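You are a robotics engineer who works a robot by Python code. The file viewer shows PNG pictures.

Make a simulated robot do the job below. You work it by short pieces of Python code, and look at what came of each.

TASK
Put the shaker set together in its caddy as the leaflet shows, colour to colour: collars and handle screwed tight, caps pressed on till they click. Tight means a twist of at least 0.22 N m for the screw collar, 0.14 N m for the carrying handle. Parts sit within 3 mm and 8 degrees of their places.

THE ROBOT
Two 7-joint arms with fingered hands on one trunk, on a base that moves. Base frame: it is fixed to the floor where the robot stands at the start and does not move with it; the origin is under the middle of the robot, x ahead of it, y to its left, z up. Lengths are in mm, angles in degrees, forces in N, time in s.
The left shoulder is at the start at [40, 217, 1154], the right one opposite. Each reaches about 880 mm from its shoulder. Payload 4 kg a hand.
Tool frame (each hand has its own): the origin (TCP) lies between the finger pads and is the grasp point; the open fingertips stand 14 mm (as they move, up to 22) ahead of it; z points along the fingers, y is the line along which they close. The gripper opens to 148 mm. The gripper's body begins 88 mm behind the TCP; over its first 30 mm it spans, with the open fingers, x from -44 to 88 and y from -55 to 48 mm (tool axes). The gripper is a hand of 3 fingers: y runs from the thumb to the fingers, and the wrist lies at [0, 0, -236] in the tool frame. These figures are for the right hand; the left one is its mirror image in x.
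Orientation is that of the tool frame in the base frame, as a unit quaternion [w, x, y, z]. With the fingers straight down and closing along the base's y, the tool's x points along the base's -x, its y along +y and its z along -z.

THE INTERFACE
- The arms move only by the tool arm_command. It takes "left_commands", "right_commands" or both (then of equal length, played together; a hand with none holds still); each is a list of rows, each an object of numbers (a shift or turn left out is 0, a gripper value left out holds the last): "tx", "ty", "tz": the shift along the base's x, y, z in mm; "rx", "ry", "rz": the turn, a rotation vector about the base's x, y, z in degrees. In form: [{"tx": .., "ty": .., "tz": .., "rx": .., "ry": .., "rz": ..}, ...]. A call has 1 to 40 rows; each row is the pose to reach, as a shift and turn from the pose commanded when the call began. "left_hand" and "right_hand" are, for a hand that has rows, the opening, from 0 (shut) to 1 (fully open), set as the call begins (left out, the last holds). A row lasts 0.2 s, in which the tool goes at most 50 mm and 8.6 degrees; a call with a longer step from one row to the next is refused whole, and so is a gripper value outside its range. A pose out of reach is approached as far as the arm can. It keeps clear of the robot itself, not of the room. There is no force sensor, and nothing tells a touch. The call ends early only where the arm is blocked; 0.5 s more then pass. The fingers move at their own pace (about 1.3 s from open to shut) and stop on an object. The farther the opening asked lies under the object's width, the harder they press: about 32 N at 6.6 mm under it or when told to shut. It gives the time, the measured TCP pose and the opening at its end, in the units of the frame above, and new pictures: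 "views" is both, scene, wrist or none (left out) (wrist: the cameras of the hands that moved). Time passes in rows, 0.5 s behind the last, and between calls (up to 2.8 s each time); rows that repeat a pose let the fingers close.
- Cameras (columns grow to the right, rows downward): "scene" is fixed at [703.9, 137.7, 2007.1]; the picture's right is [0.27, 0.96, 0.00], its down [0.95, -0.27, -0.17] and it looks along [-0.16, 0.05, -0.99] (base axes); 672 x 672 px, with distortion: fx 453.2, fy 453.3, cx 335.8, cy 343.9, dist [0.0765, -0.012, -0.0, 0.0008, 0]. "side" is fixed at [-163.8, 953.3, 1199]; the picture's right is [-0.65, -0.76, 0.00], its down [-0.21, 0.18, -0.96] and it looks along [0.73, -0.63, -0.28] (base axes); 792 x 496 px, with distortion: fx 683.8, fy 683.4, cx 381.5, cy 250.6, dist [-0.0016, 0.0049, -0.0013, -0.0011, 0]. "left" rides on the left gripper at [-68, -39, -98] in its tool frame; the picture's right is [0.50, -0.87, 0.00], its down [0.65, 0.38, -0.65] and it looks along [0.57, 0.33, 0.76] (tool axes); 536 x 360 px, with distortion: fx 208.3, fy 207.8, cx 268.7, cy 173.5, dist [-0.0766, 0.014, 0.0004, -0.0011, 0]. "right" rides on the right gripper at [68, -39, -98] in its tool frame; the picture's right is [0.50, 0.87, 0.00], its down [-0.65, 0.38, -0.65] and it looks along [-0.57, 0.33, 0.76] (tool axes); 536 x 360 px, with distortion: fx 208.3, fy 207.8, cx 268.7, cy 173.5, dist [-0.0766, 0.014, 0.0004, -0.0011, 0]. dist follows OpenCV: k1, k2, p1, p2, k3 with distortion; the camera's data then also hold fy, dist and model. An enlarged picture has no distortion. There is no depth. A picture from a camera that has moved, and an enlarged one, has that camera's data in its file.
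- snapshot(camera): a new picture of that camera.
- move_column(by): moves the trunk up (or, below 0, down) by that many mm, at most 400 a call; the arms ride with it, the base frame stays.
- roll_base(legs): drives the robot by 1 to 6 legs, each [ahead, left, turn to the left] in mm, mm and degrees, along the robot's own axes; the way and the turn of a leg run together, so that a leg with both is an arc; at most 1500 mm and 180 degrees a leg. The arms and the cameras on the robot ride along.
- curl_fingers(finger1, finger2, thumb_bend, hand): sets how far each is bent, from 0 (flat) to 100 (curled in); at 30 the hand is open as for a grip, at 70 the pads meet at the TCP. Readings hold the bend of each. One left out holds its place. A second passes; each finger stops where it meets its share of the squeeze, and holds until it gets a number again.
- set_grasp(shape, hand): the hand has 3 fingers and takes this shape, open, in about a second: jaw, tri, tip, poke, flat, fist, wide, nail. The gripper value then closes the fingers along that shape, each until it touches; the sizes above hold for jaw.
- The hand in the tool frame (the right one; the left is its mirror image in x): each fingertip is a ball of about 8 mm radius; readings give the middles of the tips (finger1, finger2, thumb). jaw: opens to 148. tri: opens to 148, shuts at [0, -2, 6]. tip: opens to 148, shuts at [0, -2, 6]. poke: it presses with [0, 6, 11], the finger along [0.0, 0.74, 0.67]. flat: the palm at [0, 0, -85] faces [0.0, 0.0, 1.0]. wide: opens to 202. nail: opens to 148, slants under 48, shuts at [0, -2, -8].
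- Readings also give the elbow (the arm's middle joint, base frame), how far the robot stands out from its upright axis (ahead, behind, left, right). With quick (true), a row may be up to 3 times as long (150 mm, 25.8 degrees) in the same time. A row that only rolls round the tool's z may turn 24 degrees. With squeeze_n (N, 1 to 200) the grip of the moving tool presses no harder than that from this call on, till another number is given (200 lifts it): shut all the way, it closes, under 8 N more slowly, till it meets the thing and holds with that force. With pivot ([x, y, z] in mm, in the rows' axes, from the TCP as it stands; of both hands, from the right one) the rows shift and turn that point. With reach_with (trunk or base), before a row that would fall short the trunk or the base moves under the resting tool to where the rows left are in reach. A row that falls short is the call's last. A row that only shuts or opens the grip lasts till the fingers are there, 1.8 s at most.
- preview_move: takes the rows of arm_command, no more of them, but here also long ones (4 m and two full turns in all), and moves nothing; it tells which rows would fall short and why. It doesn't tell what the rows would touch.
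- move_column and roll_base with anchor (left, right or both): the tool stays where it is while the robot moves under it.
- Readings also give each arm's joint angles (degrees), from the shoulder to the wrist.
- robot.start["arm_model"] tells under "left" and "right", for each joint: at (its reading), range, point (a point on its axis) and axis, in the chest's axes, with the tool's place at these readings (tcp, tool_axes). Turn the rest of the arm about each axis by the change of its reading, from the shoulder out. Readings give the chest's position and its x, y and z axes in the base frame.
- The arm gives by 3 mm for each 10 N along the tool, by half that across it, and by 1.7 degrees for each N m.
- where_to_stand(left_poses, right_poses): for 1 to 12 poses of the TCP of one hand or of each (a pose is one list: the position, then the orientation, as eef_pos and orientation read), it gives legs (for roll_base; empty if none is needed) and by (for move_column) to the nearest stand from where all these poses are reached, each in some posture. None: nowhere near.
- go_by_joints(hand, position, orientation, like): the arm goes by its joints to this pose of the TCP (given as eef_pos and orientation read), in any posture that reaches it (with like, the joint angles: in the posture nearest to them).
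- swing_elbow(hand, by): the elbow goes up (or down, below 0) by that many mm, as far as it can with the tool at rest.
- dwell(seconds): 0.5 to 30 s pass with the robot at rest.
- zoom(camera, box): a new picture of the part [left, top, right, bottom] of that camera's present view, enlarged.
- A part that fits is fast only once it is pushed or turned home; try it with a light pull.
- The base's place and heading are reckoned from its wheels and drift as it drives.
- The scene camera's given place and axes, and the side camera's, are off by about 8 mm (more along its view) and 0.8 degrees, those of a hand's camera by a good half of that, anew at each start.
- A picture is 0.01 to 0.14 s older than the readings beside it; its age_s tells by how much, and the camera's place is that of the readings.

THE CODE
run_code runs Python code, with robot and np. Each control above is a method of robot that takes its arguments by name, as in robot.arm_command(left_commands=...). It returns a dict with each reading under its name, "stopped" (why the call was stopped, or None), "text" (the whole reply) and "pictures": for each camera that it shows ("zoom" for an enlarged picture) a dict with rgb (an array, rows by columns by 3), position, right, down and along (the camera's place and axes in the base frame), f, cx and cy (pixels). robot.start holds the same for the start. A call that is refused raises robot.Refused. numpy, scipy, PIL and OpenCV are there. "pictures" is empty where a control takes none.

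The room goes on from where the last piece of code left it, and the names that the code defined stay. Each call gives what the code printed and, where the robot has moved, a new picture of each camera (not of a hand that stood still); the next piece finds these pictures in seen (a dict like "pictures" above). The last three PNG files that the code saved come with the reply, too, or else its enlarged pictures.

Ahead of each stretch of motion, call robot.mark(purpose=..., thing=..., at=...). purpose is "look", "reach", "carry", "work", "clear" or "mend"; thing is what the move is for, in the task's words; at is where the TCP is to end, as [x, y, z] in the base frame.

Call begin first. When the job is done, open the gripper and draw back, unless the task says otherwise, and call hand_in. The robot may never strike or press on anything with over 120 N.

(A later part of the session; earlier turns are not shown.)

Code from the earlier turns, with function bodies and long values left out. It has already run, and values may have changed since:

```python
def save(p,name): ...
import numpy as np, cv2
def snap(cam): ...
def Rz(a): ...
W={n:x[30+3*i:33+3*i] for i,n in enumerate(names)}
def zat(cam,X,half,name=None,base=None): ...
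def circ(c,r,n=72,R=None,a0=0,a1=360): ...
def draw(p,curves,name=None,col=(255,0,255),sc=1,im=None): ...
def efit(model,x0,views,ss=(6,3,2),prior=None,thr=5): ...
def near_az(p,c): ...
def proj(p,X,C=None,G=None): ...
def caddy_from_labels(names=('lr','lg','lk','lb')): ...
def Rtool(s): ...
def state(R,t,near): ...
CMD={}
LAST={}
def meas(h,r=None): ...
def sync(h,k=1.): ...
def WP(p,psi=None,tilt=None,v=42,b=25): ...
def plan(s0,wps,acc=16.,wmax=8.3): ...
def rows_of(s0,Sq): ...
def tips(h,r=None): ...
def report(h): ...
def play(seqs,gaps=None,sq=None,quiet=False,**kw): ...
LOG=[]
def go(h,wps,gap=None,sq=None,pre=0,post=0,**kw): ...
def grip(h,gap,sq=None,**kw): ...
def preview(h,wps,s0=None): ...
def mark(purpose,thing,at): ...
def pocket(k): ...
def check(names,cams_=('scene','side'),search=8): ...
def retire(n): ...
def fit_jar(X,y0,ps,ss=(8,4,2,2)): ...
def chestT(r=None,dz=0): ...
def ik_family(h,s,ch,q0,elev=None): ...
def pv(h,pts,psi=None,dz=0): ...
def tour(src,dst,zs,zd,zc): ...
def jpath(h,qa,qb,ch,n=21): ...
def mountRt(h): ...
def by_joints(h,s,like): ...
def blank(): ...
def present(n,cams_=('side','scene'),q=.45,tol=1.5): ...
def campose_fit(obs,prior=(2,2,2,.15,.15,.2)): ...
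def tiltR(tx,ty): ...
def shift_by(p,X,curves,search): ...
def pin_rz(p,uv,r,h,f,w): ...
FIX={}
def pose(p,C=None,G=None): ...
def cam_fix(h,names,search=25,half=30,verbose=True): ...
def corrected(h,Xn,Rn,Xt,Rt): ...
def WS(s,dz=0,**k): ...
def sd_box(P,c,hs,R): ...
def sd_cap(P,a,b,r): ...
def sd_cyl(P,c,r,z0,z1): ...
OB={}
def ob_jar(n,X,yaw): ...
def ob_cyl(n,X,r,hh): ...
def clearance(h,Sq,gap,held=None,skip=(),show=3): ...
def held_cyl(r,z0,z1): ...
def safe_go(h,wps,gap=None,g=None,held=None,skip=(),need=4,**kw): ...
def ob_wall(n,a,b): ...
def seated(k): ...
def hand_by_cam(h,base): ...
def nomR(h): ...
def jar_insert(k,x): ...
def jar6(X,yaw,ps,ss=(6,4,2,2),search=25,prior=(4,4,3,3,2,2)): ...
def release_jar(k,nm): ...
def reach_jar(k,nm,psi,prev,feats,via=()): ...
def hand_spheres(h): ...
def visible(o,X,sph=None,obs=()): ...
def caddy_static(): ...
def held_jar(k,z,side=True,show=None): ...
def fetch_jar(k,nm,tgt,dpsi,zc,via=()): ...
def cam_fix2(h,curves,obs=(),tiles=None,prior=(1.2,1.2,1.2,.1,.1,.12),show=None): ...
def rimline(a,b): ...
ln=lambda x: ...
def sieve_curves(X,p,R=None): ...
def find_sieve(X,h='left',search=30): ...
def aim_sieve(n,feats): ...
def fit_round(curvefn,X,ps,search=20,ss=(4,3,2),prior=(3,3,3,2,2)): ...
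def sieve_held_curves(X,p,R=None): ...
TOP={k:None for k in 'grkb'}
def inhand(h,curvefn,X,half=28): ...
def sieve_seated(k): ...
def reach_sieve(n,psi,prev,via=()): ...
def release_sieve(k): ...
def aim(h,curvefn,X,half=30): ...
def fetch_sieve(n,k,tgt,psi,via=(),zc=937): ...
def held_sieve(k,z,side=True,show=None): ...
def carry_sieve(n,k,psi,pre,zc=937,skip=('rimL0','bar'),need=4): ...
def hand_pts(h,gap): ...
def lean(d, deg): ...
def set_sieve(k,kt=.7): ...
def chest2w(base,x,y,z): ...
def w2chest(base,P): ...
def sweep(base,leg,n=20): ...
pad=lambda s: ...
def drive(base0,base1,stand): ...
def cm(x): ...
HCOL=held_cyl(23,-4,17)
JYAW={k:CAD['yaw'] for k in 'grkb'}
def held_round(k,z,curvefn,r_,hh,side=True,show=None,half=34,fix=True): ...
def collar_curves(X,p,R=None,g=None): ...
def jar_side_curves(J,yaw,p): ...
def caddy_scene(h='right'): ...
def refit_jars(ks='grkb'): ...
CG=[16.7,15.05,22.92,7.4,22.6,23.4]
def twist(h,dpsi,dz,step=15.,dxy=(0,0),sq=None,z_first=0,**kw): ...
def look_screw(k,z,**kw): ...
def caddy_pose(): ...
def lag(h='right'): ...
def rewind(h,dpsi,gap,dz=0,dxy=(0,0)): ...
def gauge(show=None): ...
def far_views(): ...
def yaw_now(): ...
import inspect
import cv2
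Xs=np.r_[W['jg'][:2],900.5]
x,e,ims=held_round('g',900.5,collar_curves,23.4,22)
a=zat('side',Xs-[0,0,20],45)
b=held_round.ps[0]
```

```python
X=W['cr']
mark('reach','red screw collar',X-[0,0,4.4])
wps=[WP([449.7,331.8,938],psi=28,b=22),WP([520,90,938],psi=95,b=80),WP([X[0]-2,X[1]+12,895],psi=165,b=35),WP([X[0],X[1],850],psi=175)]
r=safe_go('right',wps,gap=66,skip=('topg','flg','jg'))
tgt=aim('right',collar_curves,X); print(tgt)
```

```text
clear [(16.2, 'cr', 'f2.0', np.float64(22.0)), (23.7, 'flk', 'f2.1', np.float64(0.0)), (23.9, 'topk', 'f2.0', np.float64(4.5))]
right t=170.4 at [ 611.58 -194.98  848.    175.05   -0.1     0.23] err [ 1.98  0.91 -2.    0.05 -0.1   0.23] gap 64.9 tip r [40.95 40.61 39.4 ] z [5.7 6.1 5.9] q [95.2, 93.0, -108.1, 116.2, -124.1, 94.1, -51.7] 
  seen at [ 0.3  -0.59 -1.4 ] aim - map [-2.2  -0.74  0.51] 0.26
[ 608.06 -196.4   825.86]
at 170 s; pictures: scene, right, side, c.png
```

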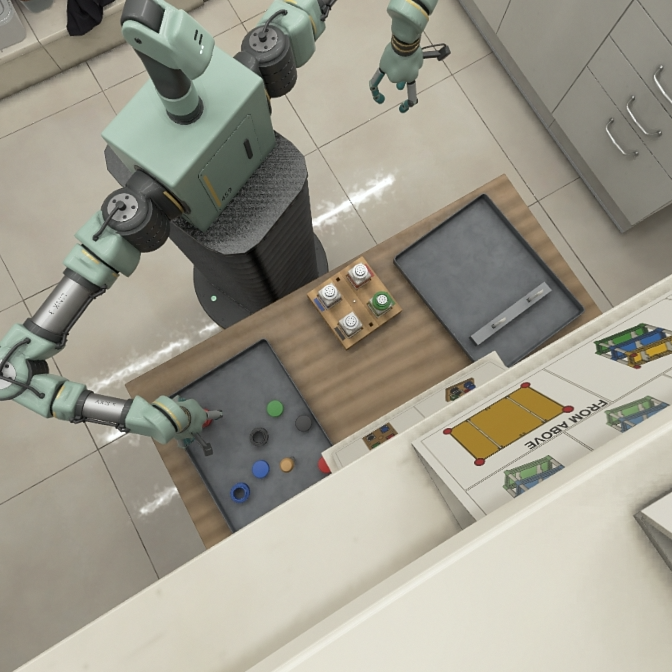

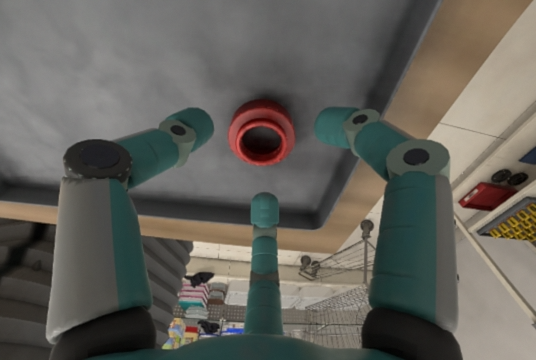

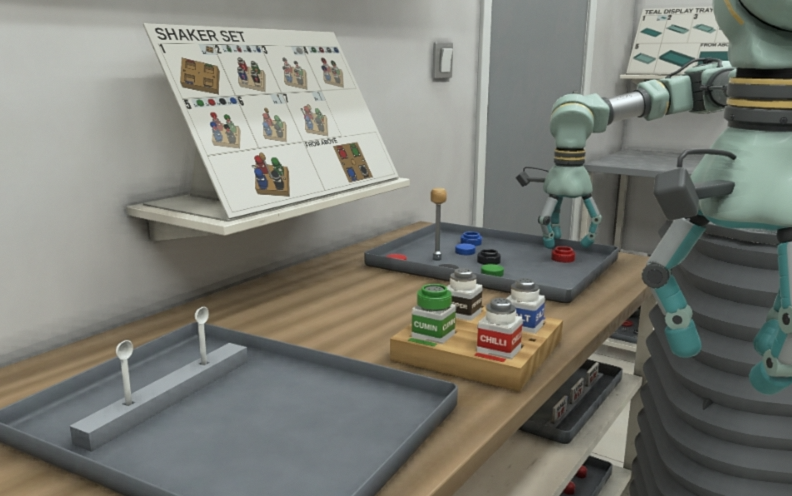

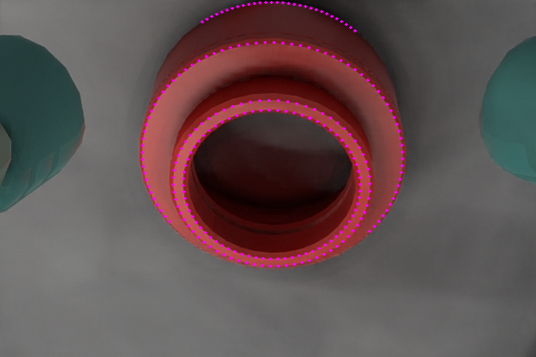

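```python
caddy_pose(); refit_jars()
r=go('right',[WP(tgt-[0,0,4.6],psi=185)])
r=grip('right',0,12)
inh,ims=inhand('right',collar_curves,X); save(ims[0],'c.png')
```

```text
caddy moved [-0.07  0.02 -0.07] 0.25 654
 jar g [17.47  0.11  0.02  0.07] 0.19
 jar r [19.18 -0.47 -0.85 -0.09] 0.12
 jar k [19.48 -0.2  -0.1  -0.1 ] 0.17
 jar b [19.46 -0.98 -0.07  0.06] 0.12
right t=171.4 at [ 610.58 -195.97  822.1   184.91   -0.34   -0.01] err [ 2.51  0.43  0.84 -0.09 -0.34 -0.01] gap 64.9 tip r [40.95 40.61 39.4 ] z [5.7 6.1 5.9] q [91.9, 92.0, -110.4, 115.6, -124.1, 87.6, -57.8] 
right t=172.8 at [ 610.48 -195.97  822.2   184.91   -0.34   -0.13] err [ 2.41  0.43  0.94 -0.09 -0.34 -0.13] gap 39.9 tip r [29.02 30.41 25.1 ] z [4.9 6.3 6.9] q [91.9, 92.0, -110.4, 115.6, -124.1, 87.6, -57.8] 
  in hand [ 0.89  2.94 -4.37] [-0.05  0.32] 0.77
at 173 s; pictures: scene, right, side, c.png
```

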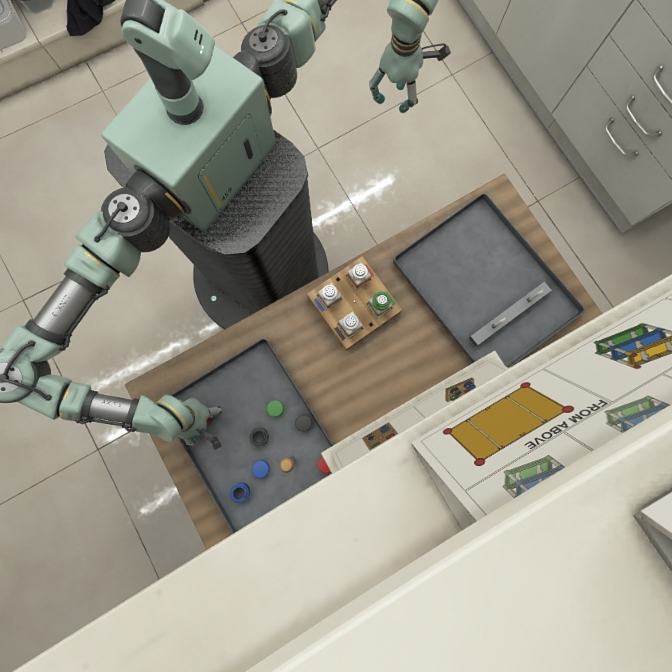

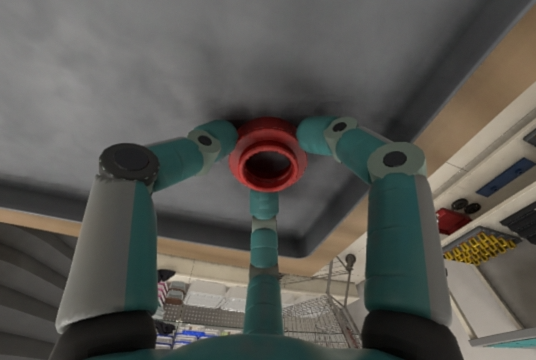

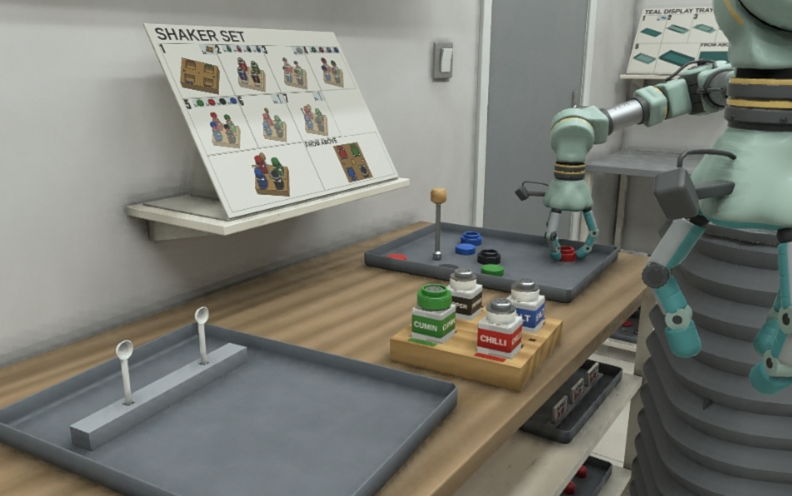

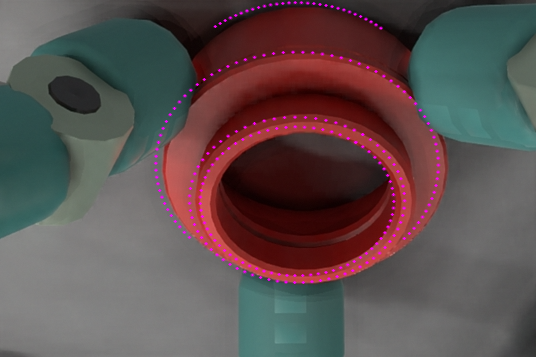

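```python
def inhand2(h,curvefn,X,half=30,it=3,prior=(3,3,3,2,2)):
    b1=zat(h,X-[0,0,5],half); best=None
    for d in ([0,0,0],[2,0,0],[-2,0,0],[0,2,0],[0,-2,0]):
        x=np.r_[X+d,0,0]
        for i in range(2): x,e,ims=fit_round(curvefn,x[:3],[b1],search=30,ss=(8,4,3,2),prior=prior)
        if best is None or e<best[1]: best=(x,e,ims)
    x,e,ims=best; hb=hand_by_cam(h,b1); inh=Rtool(hb).T@(x[:3]-hb[:3]); print('  in hand',inh,x[3:]-hb[4:],round(e,2),'world',x); return inh,ims
inh,ims=inhand2('right',collar_curves,X); save(ims[0],'c.png')
print(LAST['r']['right_fingertips'],LAST['r']['right_bend'])
```

```text
in hand [ 0.25  4.88 -3.31] [ 0.69 -0.11] 0.26 world [ 610.44 -202.28  824.74    0.31    0.07]
[[25.2, 14.4, 4.9], [-26.4, 15.1, 6.3], [-0.1, -25.1, 6.9]] [59.0, 58.0, 60.0]
at 173 s; pictures: c.png
```

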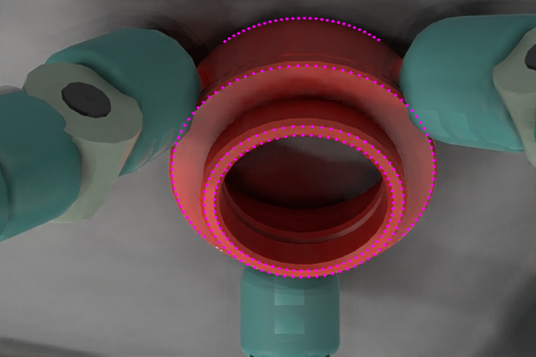

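```python
INH=[np.array([0.2,4.6,-3.4])]
def tcp_for(C,psi,off=(0,0,0),tilt=(0,0)):
    s=np.r_[0,0,0,psi,tilt]; return np.array(C,float)-Rtool(s)@INH[0]-np.array(off)
retire('cr'); OB.pop('cr')
k='r'; J=W['j'+k]; off=np.array([3.0,-1.5,1.5])
T=tcp_for([J[0],J[1],917],343,off); s=CMD['right']
mark('carry','red screw collar',T-[0,0,12])
wps=[WP([s[0],s[1],870],psi=190,b=25),WP([560,-100,945],psi=225,b=60),WP([T[0]+8,T[1]-25,948],psi=335,b=25),WP([T[0],T[1],938],psi=343,b=8,v=25),WP(T,psi=343,v=14)]
HC2=held_cyl(23.4,-4,19.5)
r=safe_go('right',wps,g=41,held=HC2,skip=('topr','flr','jr'),post=1)
x,ims=look_screw(k,917); save(ims[0],'c.png'); save(ims[1],'d.png')
```

```text
clear [(27.9, 'topg', 'f1.1', np.float64(24.0)), (29.2, 'topb', 'held', np.float64(17.2)), (30.2, 'rimR2', 'f0.1', np.float64(0.0))]
right t=178.7 at [360.5  294.73 911.9  343.08   0.02   0.11] err [ 1.22 -1.28 -0.2   0.08  0.02  0.11] gap 40.1 tip r [29.02 30.1  25.1 ] z [4.9 4.7 6.9] q [100.1, 7.3, -102.8, 103.6, -110.0, 91.2, -148.0] 
  fix2 [ 1.39 -0.3   1.94  0.04  0.14  0.06] n 888 med 0.25
  held [363.3  298.01 916.67  -1.06   0.43] off [-0.14 -0.96] 0.51 hand-cmd [ 3.28 -2.83  0.3   0.29  0.05  0.04]
  psi cmd 343.0 lag reading 0.08 lag cam 0.29 q7 -148.0 top 916.67
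at 179 s; pictures: scene, right, side, c.png, d.png
```

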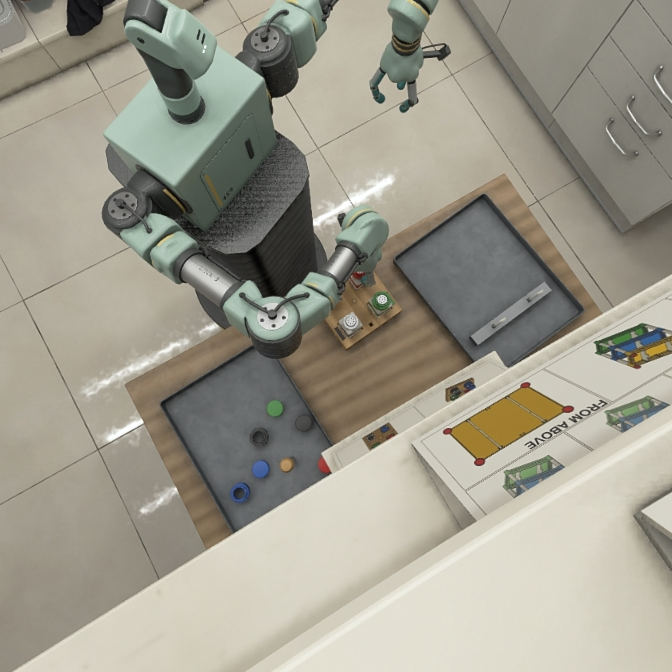

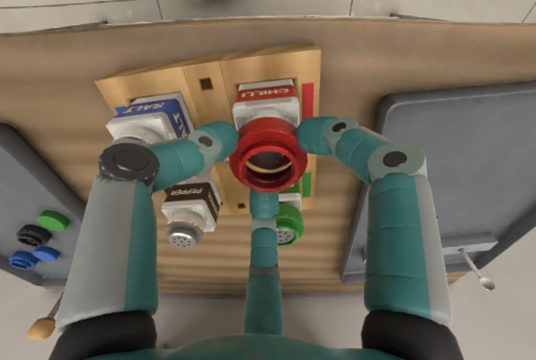

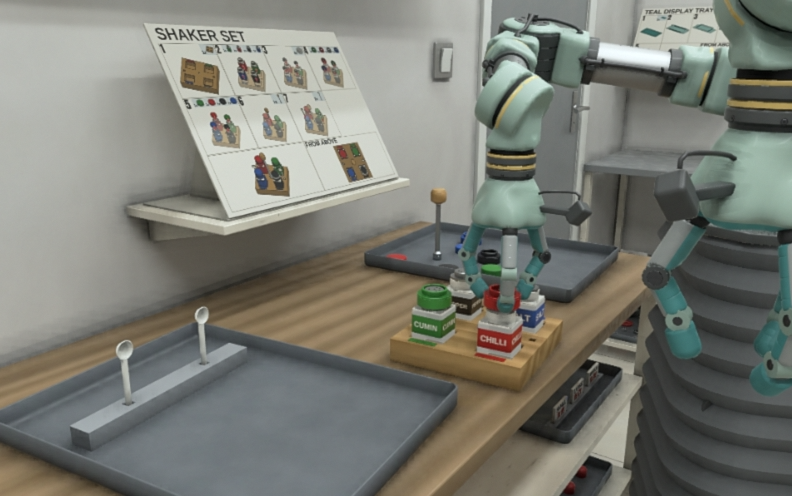

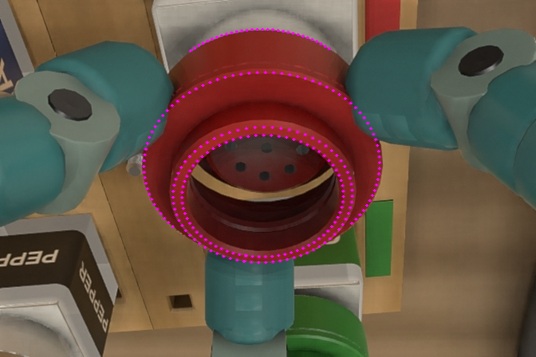

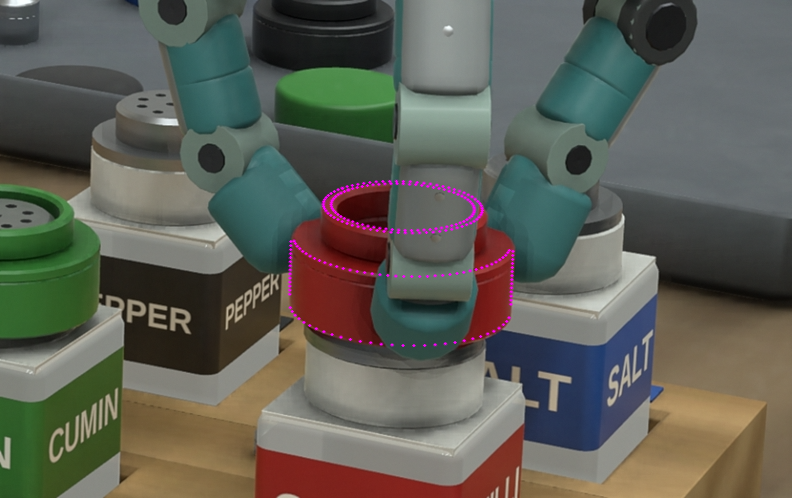

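```python
def edge_scan(p,X,dirv,r0,zs,half=3.5):
    """strongest edge along dirv near radius r0 at heights zs (mm), in mm"""
    from scipy.ndimage import map_coordinates,gaussian_filter
    im=gaussian_filter(p['rgb'].astype(float),(1,1,0)); out=[]
    rs=np.arange(r0-half,r0+half,.05); prof=0
    for z in zs:
        uv=proj(p,np.array([np.r_[X[:2],z]+r*np.array(dirv) for r in rs]))
        c=np.stack([map_coordinates(im[...,i],[uv[:,1],uv[:,0]],order=1) for i in range(3)],1); prof=prof+np.linalg.norm(np.gradient(c,axis=0),axis=1)
    i=np.argmax(prof); return rs[i],prof[i]/len(zs)
def side_rel(k,ztop):
    J=W['j'+k]; p=zat('side',J+[0,0,5],25); az=near_az(p,J); e=Rz(az+90)@[1,0,0]; o={}
    for n,r0,zs in (('neck',19,np.arange(877,886,1.)),('collar',23.4,np.arange(ztop-20,ztop-9,1.))):
        a=edge_scan(p,J,e,r0,zs); b=edge_scan(p,J,-e,r0,zs); o[n]=(a[0]-b[0])/2; print('  ',n,'centre',round(o[n],2),'r',round((a[0]+b[0])/2,2),'str',round(a[1],1),round(b[1],1))
    print('   dir',e[:2],'collar-neck',round(o['collar']-o['neck'],2)); return p,e,o
p,e,o=side_rel('r',916.7); save(p,'d.png')
pw=held_round.ps[0]; cs=[circ(J+[0,0,11.6],12.1),circ(J+[0,0,3.2],19),circ(J-[0,0,12],19),circ(J+[0,0,11.6],7.7,36)]
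base=snap('right'); pz=zat('right',J+[0,0,5],22,base=base); save(draw(pz,cs),'c.png'); save(pz,'b.png'); print(FIX.keys().__len__())
```

```text
neck centre 0.75 r 19.05 str 7.6 3.4
   collar centre 1.15 r 23.5 str 5.6 5.7
   dir [-0.78 -0.63] collar-neck 0.4
23
at 179 s; pictures: d.png, c.png, b.png
```

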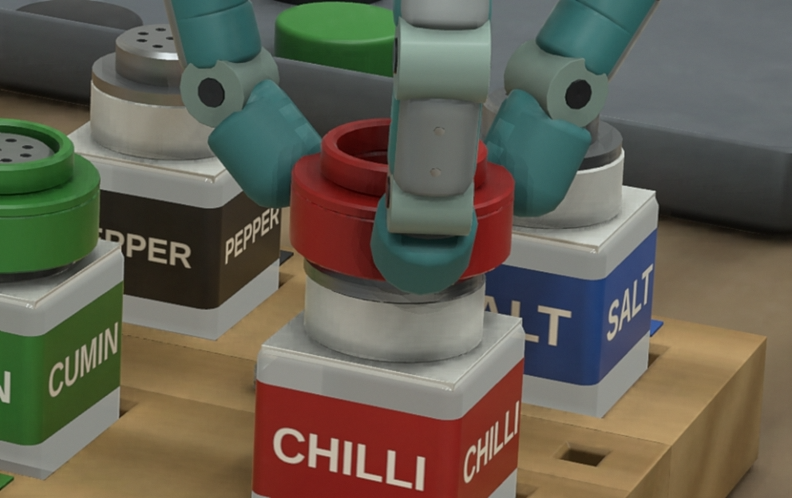

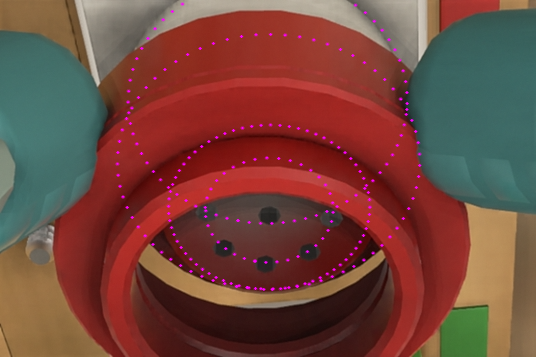

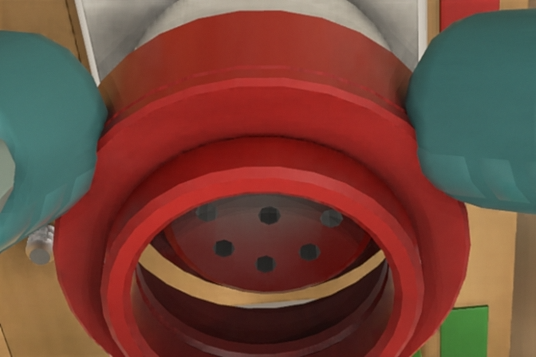

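```python
s=CMD['right']
r=go('right',[WP(s[:3]+[-0.1,0.6,-5.4],v=6)])
x,ims=look_screw(k,911.5); p,e,o=side_rel('r',x[2]); save(ims[0],'c.png'); save(p,'d.png')
x2,e2,_=fit_round(collar_curves,x[:3],held_round.ps[:1]); print(x2,x2[:2]-J[:2],e2)
```

```text
right t=179.2 at [362.21 295.82 907.3  343.08   0.13   0.1 ] err [ 3.03 -0.79  0.6   0.08  0.13  0.1 ] gap 40.5 tip r [29.02 30.1  25.1 ] z [4.9 4.7 6.9] q [99.7, 7.2, -103.1, 103.3, -110.3, 90.9, -148.0] 
  fix2 [ 2.16 -1.12  1.66  0.05  0.15 -0.02] n 895 med 0.27
  held [363.76 297.94 913.31   0.33   0.33] off [ 0.32 -1.03] 0.5 hand-cmd [ 3.84 -3.12  2.11  0.26  0.14 -0.01]
  psi cmd 343.0 lag reading 0.08 lag cam 0.26 q7 -148.0 top 913.31
   neck centre 0.48 r 19.03 str 4.9 2.7
   collar centre 0.55 r 23.5 str 6.6 5.6
   dir [-0.78 -0.63] collar-neck 0.08
[363.86 297.99 913.21   0.88   0.4 ] [ 0.42 -0.98] 0.3097242491763642
at 179 s; pictures: scene, right, side, c.png, d.png
```

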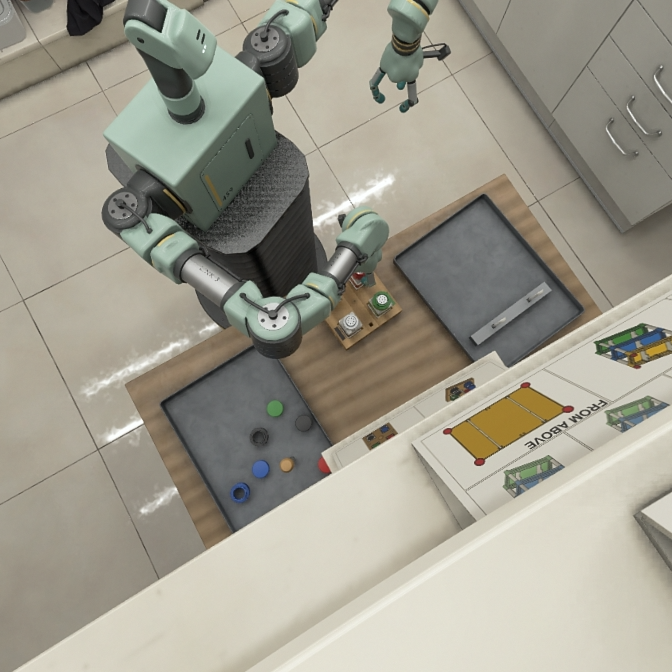

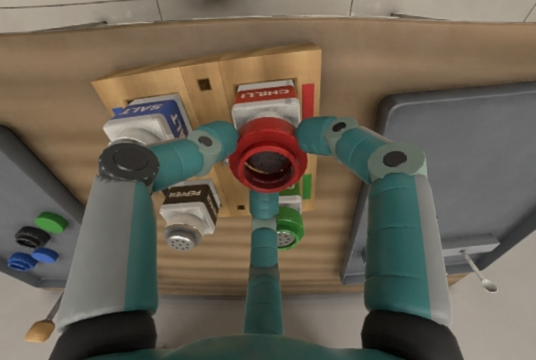

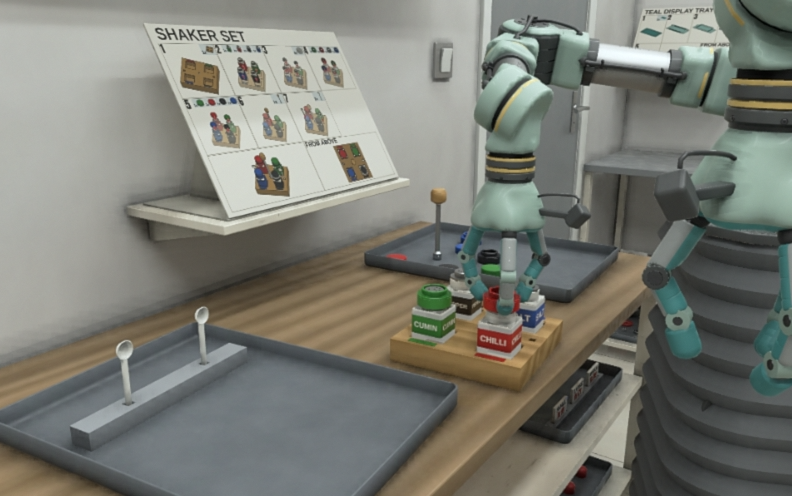

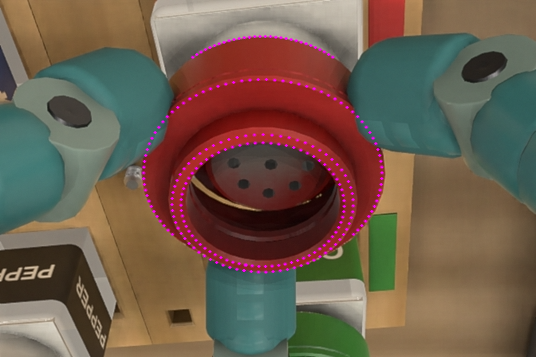

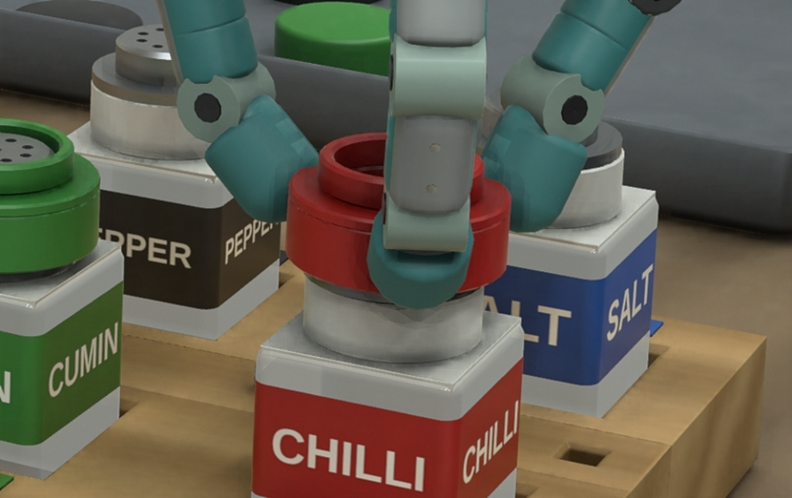

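```python
def sieve_centre(k,base=None,show=None):
    J=W['j'+k]; base=base or snap('right'); top=J+[0,0,11.6]; p=zat('right',top,16,base=base)
    g=np.arange(-11,11.01,.1); Xg,Yg=np.meshgrid(g,g); P=np.c_[Xg.ravel()+top[0],Yg.ravel()+top[1],np.full(Xg.size,top[2])]
    uv=proj(p,P).astype(np.float32); im=cv2.remap(p['rgb'],uv[:,0].reshape(Xg.shape),uv[:,1].reshape(Xg.shape),cv2.INTER_LINEAR)
    gr=im.astype(np.float32).mean(2); d=cv2.GaussianBlur(gr,(0,0),18)-cv2.GaussianBlur(gr,(0,0),6); 
    from scipy.ndimage import maximum_filter
    m=(d==maximum_filter(d,21))&(d>3); pts=np.c_[Xg[m],Yg[m],d[m]]
    if show: save(cv2.resize(im[::-1],None,fx=3,fy=3),show)
    return pts
pts=sieve_centre('r',show='b.png'); print(pts.round(2))
```

```text
[[ -8.1  -11.     9.76]
 [ -5.3  -11.    15.1 ]
 [  1.7  -11.    10.06]
 [  6.8  -11.    16.35]
 [ -0.2   -8.9    7.08]
 [ 11.    -7.6   22.49]
 [ -7.4   -7.5    6.89]
 [-11.    -6.8   10.99]
 [  1.8   -6.5   26.94]
 [ -2.5   -5.2   10.54]
 [  6.5   -3.5   23.46]
 [ -3.9   -0.4    9.46]
 [  0.4    0.8   28.62]
 [  7.8    2.    18.26]
 [ -4.1    2.9   11.5 ]
 [-11.     3.1    9.91]
 [ -3.5    6.1   12.14]
 [  4.5    6.7   11.7 ]
 [-11.     7.6   10.78]
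 [ -2.3    8.4   14.46]
 [ 11.     9.2   16.23]
 [ -8.7   11.    12.  ]
 [ -1.2   11.    12.55]]
at 179 s; pictures: b.png
```

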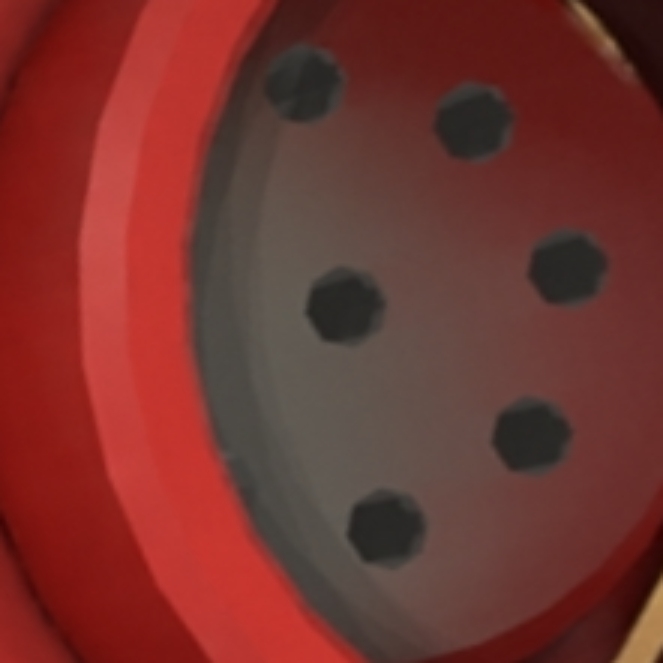

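```python
def holes(p,top,R=10):
    g=np.arange(-R,R+.01,.1); Xg,Yg=np.meshgrid(g,g); P=np.c_[Xg.ravel()+top[0],Yg.ravel()+top[1],np.full(Xg.size,top[2])]
    uv=proj(p,P).astype(np.float32); im=cv2.remap(p['rgb'],uv[:,0].reshape(Xg.shape),uv[:,1].reshape(Xg.shape),cv2.INTER_LINEAR)
    gr=im.astype(np.float32).max(2); d=cv2.GaussianBlur(gr,(0,0),18)-cv2.GaussianBlur(gr,(0,0),7)
    from scipy.ndimage import maximum_filter
    m=(d==maximum_filter(d,21))&(d>8)&(np.hypot(Xg,Yg)<R-.3); return np.c_[Xg[m],Yg[m],d[m]],im[::-1]
print('before',holes(pz,J+[0,0,11.6])[0].round(2))
base=snap('right')
for q in 'rk':
    t=W['j'+q]+[0,0,11.6]; pp=zat('right',t,16,base=base); h,im=holes(pp,t); print(q,h.round(2))
t=W['Cg']-[0,0,1.8]; pp=zat('right',t,16,base=base); print('g',holes(pp,t)[0].round(2))
refit_jars('r')
pp=zat('right',J-[0,0,15],40,base=base); save(draw(pp,caddy_scene()[0]+[circ(J-[0,0,12],19)]),'b.png')
```

```text
before [[ 1.6  -7.3  35.53]
 [ 6.6  -4.2  32.7 ]
 [ 0.4   0.1  30.9 ]
 [ 7.8   1.4  30.46]
 [-7.9   4.    9.54]
 [-2.    4.   27.79]
 [ 4.8   6.2  29.04]
 [-1.1   7.5  32.63]]
r [[ 1.8  -6.6  33.59]
 [-2.4  -4.8  30.85]
 [ 6.7  -3.5  38.14]
 [-3.6  -0.8  30.07]
 [ 0.4   0.8  33.12]
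 [ 7.8   2.1  36.01]
 [-3.8   2.9  30.66]
 [ 4.7   6.9  32.75]
 [-1.6   8.3  33.52]]
k [[ 2.8  -7.1  54.56]
 [-3.   -6.7  54.49]
 [ 7.2  -3.4  52.98]
 [-6.7  -2.3  53.04]
 [ 0.5  -0.   53.23]
 [ 7.6   2.3  49.77]
 [-6.2   3.5  52.47]
 [ 3.9   6.7  48.94]
 [-1.8   7.2  48.79]]
g [[-6.6  -2.1  45.71]
 [ 0.5   0.3  47.  ]
 [ 7.6   2.7  45.43]
 [-6.2   3.7  49.86]
 [ 3.9   7.   49.43]
 [-1.8   7.4  50.36]]
 jar r [19.37 -0.61 -0.25  0.  ] 0.14
at 179 s; pictures: b.png
```

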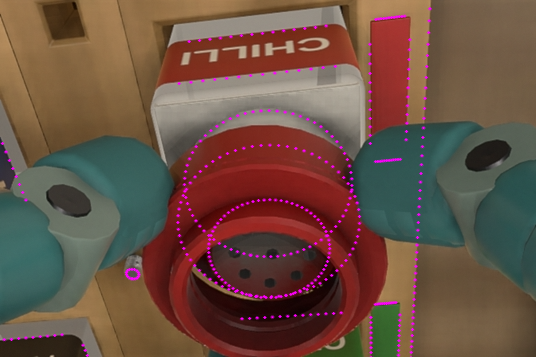

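```python
s=CMD['right'].copy()
Sq=np.array([s+[0,0.2,1.6,0,0,0],s+[-0.2,1.6,1.8,0,0,0]])
r=play({'right':Sq})
def centring(k,z):
    x,ims=look_screw(k,z); J=W['j'+k]; x2,e2,_=fit_round(collar_curves,x[:3],held_round.ps[:1]); print('  wrist only',x2[:2]-J[:2],x2[2:],round(e2,2))
    base=snap('right'); t=J+[0,0,11.6]; h,_=holes(zat('right',t,16,base=base),t); h=h[np.hypot(h[:,0],h[:,1])<2.5]; print('  sieve',h.round(2))
    p,e,o=side_rel(k,x[2]); save(ims[0],'c.png'); save(p,'d.png'); return x,x2,h,o
_=centring('r',914)
```

```text
right t=180.6 at [361.23 298.23 906.9  343.08   0.02   0.11] err [ 2.24  0.02 -1.6   0.08  0.02  0.11] gap 40.9 tip r [29.75 29.26 25.1 ] z [5.4 5.6 6.9] q [99.8, 6.8, -103.0, 102.9, -110.1, 91.0, -148.2] 
  fix2 [ 2.11 -2.48  5.05 -0.13  0.08  0.02] n 823 med 0.42
  held [363.5  300.23 913.98  -0.31   0.52] off [0.07 1.26] 0.52 hand-cmd [ 3.32 -3.05  2.58  0.42 -0.09 -0.11]
  psi cmd 343.0 lag reading 0.08 lag cam 0.42 q7 -148.2 top 913.98
  wrist only [-0.65  0.95] [915.3    0.1    0.25] 0.3
  sieve [[ 1.4 -0.  33. ]]
   neck centre 0.68 r 19.03 str 5.7 2.1
   collar centre -0.1 r 23.5 str 6.9 5.4
   dir [-0.78 -0.63] collar-neck -0.78
at 181 s; pictures: scene, side, c.png, d.png
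```

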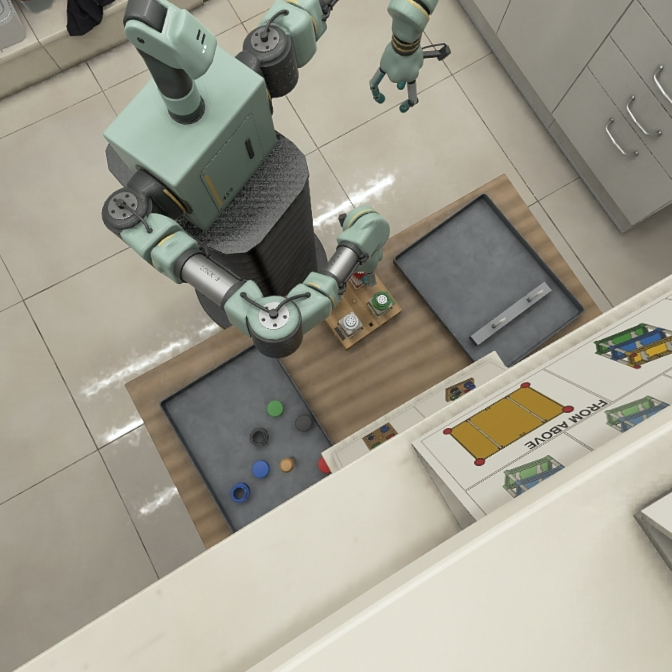

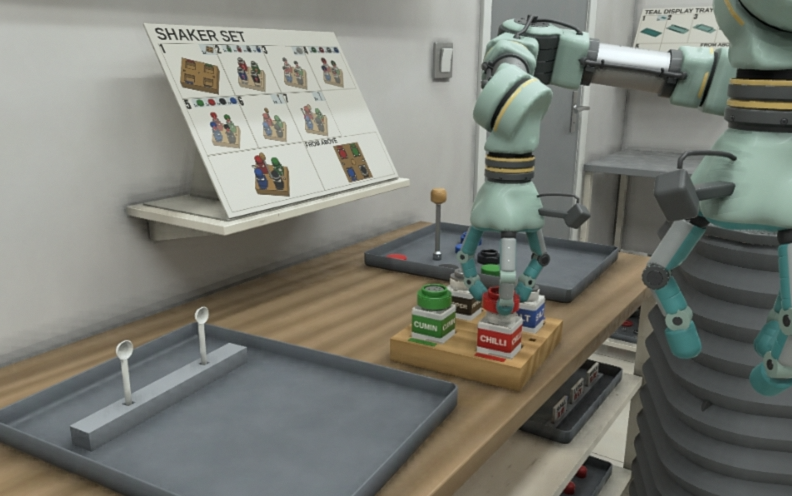

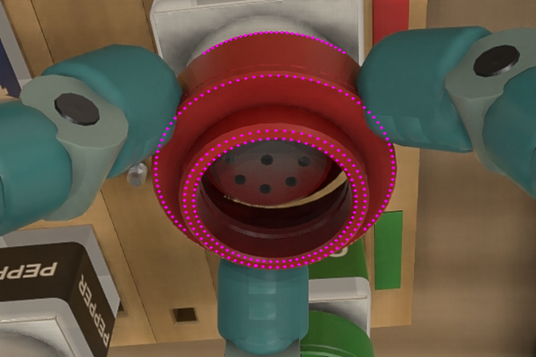

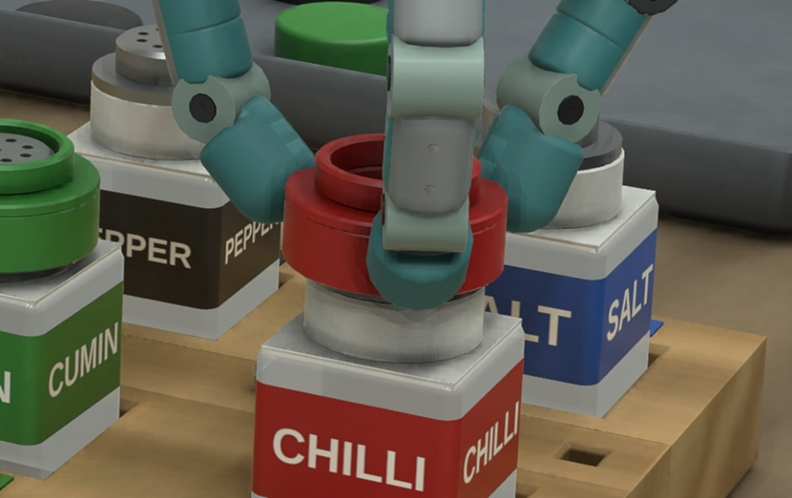

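```python
s=CMD['right'].copy()
Sq=np.array([s+[0.2,-1.1,0,0,0,0]]+[s+[0.2,-1.1,-dz,0,0,0] for dz in (1.5,3,4.5,6)])
r=play({'right':Sq})
_=centring('r',909)
```

```text
right t=181.9 at [359.72 296.94 906.9  343.08   0.    -0.  ] err [ 0.53 -0.17  4.4   0.08  0.   -0.  ] gap 41.5 tip r [30.39 29.26 24.  ] z [5.1 5.6 5.3] q [99.7, 6.7, -103.2, 102.9, -110.3, 90.9, -148.0] 
  fix2 [ 1.4  -0.83  2.6   0.05  0.14  0.05] n 875 med 0.25
  held [361.81 300.74 911.85   1.17   0.25] off [-1.63  1.77] 0.53 hand-cmd [ 2.64 -1.84  5.07  0.3   0.1  -0.1 ]
  psi cmd 343.0 lag reading 0.08 lag cam 0.3 q7 -148.0 top 911.85
  wrist only [-1.15  2.04] [912.89  -1.81  -0.65] 0.44
  sieve [[-0.   -0.1  32.87]]
   neck centre 0.78 r 19.13 str 4.2 1.8
   collar centre 0.08 r 23.53 str 6.8 5.5
   dir [-0.78 -0.63] collar-neck -0.7
at 182 s; pictures: scene, side, c.png, d.png
```

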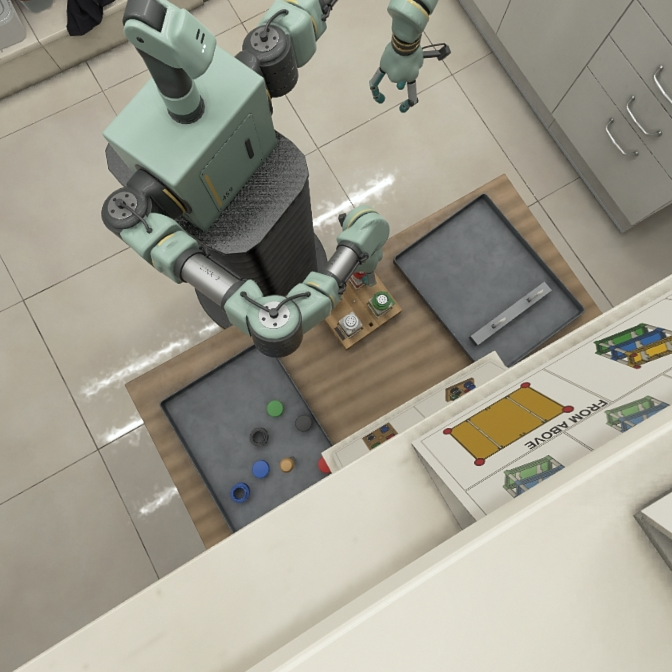

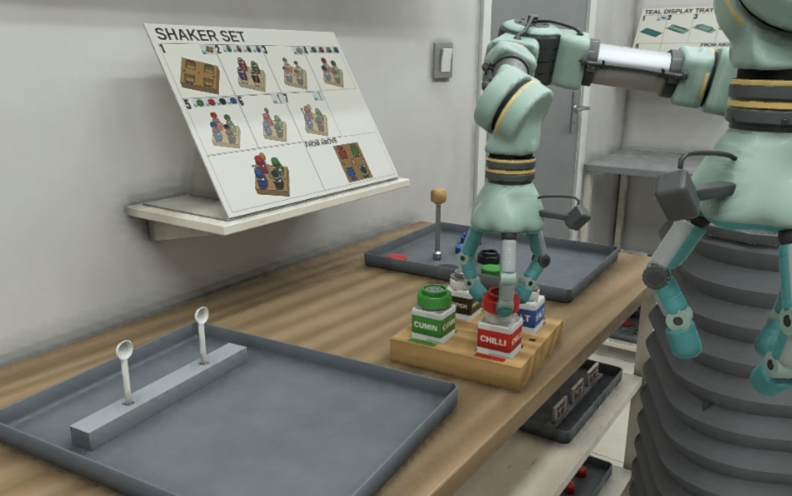

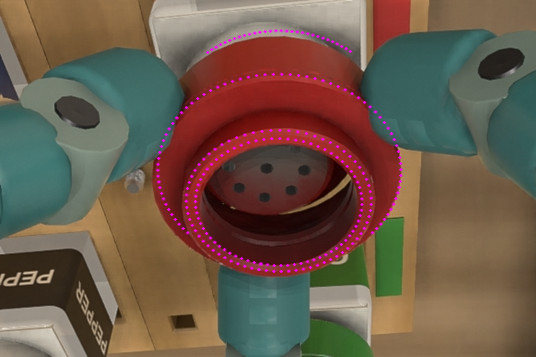

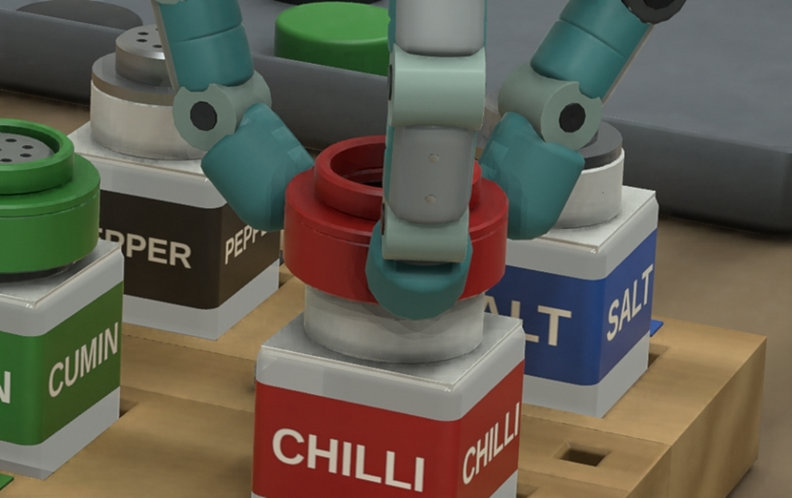

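```python
ps=held_round.ps
def fit_multi(curvefn,X,ps,prior=(3,3,3,5,5)):
    out=[]
    for t in ([0,0],[3,0],[-3,0],[0,3],[0,-3],[3,3],[-3,-3],[3,-3],[-3,3]):
        ns=np.cumsum([0]+[len(curvefn(X,p)) for p in ps])
        m=lambda x:sum([curvefn(x[:3],p,tiltR(x[3],x[4])) for p in ps],[])
        x,e,n=efit(m,[*X,*t],[(p,range(ns[i],ns[i+1])) for i,p in enumerate(ps)],ss=(8,5,3,2),prior=prior); out.append((e,x,n))
    out.sort(key=lambda a:a[0]); e,x,n=out[0]
    return x,e,[draw(p,curvefn(x[:3],p,tiltR(x[3],x[4]))) for p in ps]
x,e,ims=fit_multi(collar_curves,np.r_[J[:2]+[-1.4,1.9],912],ps[:1]); print(x,x[:2]-J[:2],e); save(ims[0],'c.png')
save(draw(ps[1],collar_curves(x[:3],ps[1],tiltR(x[3],x[4]))),'d.png')
print('bottom',x[:3]+tiltR(x[3],x[4])@[0,0,-22.6]-J)
```

```text
[363.43 301.64 910.67   0.02   1.  ] [-0.01  2.67] 0.4434222299928008
bottom [-0.4   2.68  1.02]
at 182 s; pictures: c.png, d.png
```

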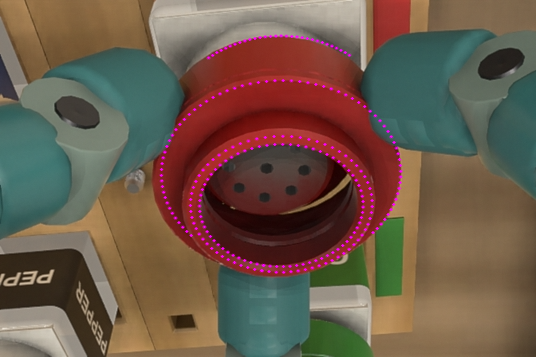

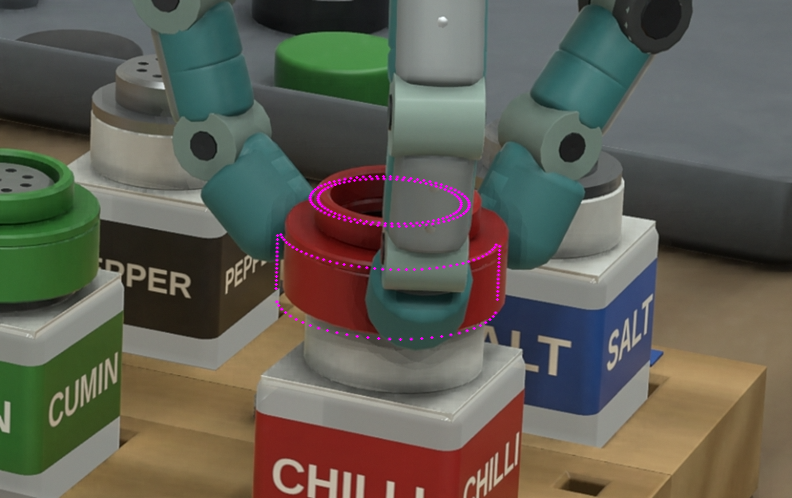

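```python
from scipy.ndimage import map_coordinates,gaussian_filter
from scipy.optimize import minimize
def gmag(p,s):
    im=np.sqrt(p['rgb'].astype(float)+4); gx=gaussian_filter(im,(s,s,0),order=(0,1,0)); gy=gaussian_filter(im,(s,s,0),order=(1,0,0)); return gx*s,gy*s
def score(cs,p,g):
    t=0;n=0
    uv=proj(p,np.vstack(cs)); i=0; N=[]
    for c in cs:
        u=uv[i:i+len(c)]; i+=len(c); d=np.gradient(u,axis=0); d/=np.linalg.norm(d,axis=1)[:,None]+1e-9; N.append(np.c_[-d[:,1],d[:,0]])
    N=np.vstack(N); v=0
    for ch in range(3):
        a=map_coordinates(g[0][...,ch],[uv[:,1],uv[:,0]],order=1); b=map_coordinates(g[1][...,ch],[uv[:,1],uv[:,0]],order=1); v=v+(a*N[:,0]+b*N[:,1])**2
    return np.mean(np.minimum(np.sqrt(v),.9))
def fit_glob(curvefn,X,ps,span=(2.5,2.5,2.5,4,4),n=14,seed=0):
    rs=np.random.RandomState(seed); G=[[gmag(p,s) for p in ps] for s in (3,1.3)]; X0=np.r_[X[:3],0,0]
    f=lambda x,l:-sum(score(curvefn(x[:3],p,tiltR(x[3],x[4])),p,g) for p,g in zip(ps,G[l]))
    c=[X0+rs.uniform(-1,1,5)*span for i in range(400)]; c.sort(key=lambda x:f(x,0)); out=[]
    for x in c[:4]:
        for l in (0,1): r_=minimize(f,x,args=(l,),method='Nelder-Mead',options=dict(initial_simplex=np.vstack([x,x+np.diag([.6,.6,.6,1.2,1.2])/(1+l)]),xatol=.03,fatol=1e-4,maxfev=250)); x=r_.x
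        out.append((r_.fun,x))
    out.sort(key=lambda a:a[0]); x=out[0][1]
    return x,[round(-o[0],3) for o in out],[draw(p,curvefn(x[:3],p,tiltR(x[3],x[4]))) for p in ps]
import time; t0=time.time()
x,e,ims=fit_glob(collar_curves,np.r_[J[:2]+[-1,1.5],913],ps); print(x,x[:2]-J[:2],e,time.time()-t0); save(ims[0],'c.png'); save(ims[1],'d.png')
print('bottom',x[:3]+tiltR(x[3],x[4])@[0,0,-22.6]-J)
```

```text
[362.19 300.91 913.01  -2.35  -0.91] [-1.25  1.94] [np.float64(1.067), np.float64(1.039), np.float64(1.036), np.float64(0.972)] 4.632171630859375
bottom [-0.89  1.02  3.37]
at 182 s; pictures: c.png, d.png
```

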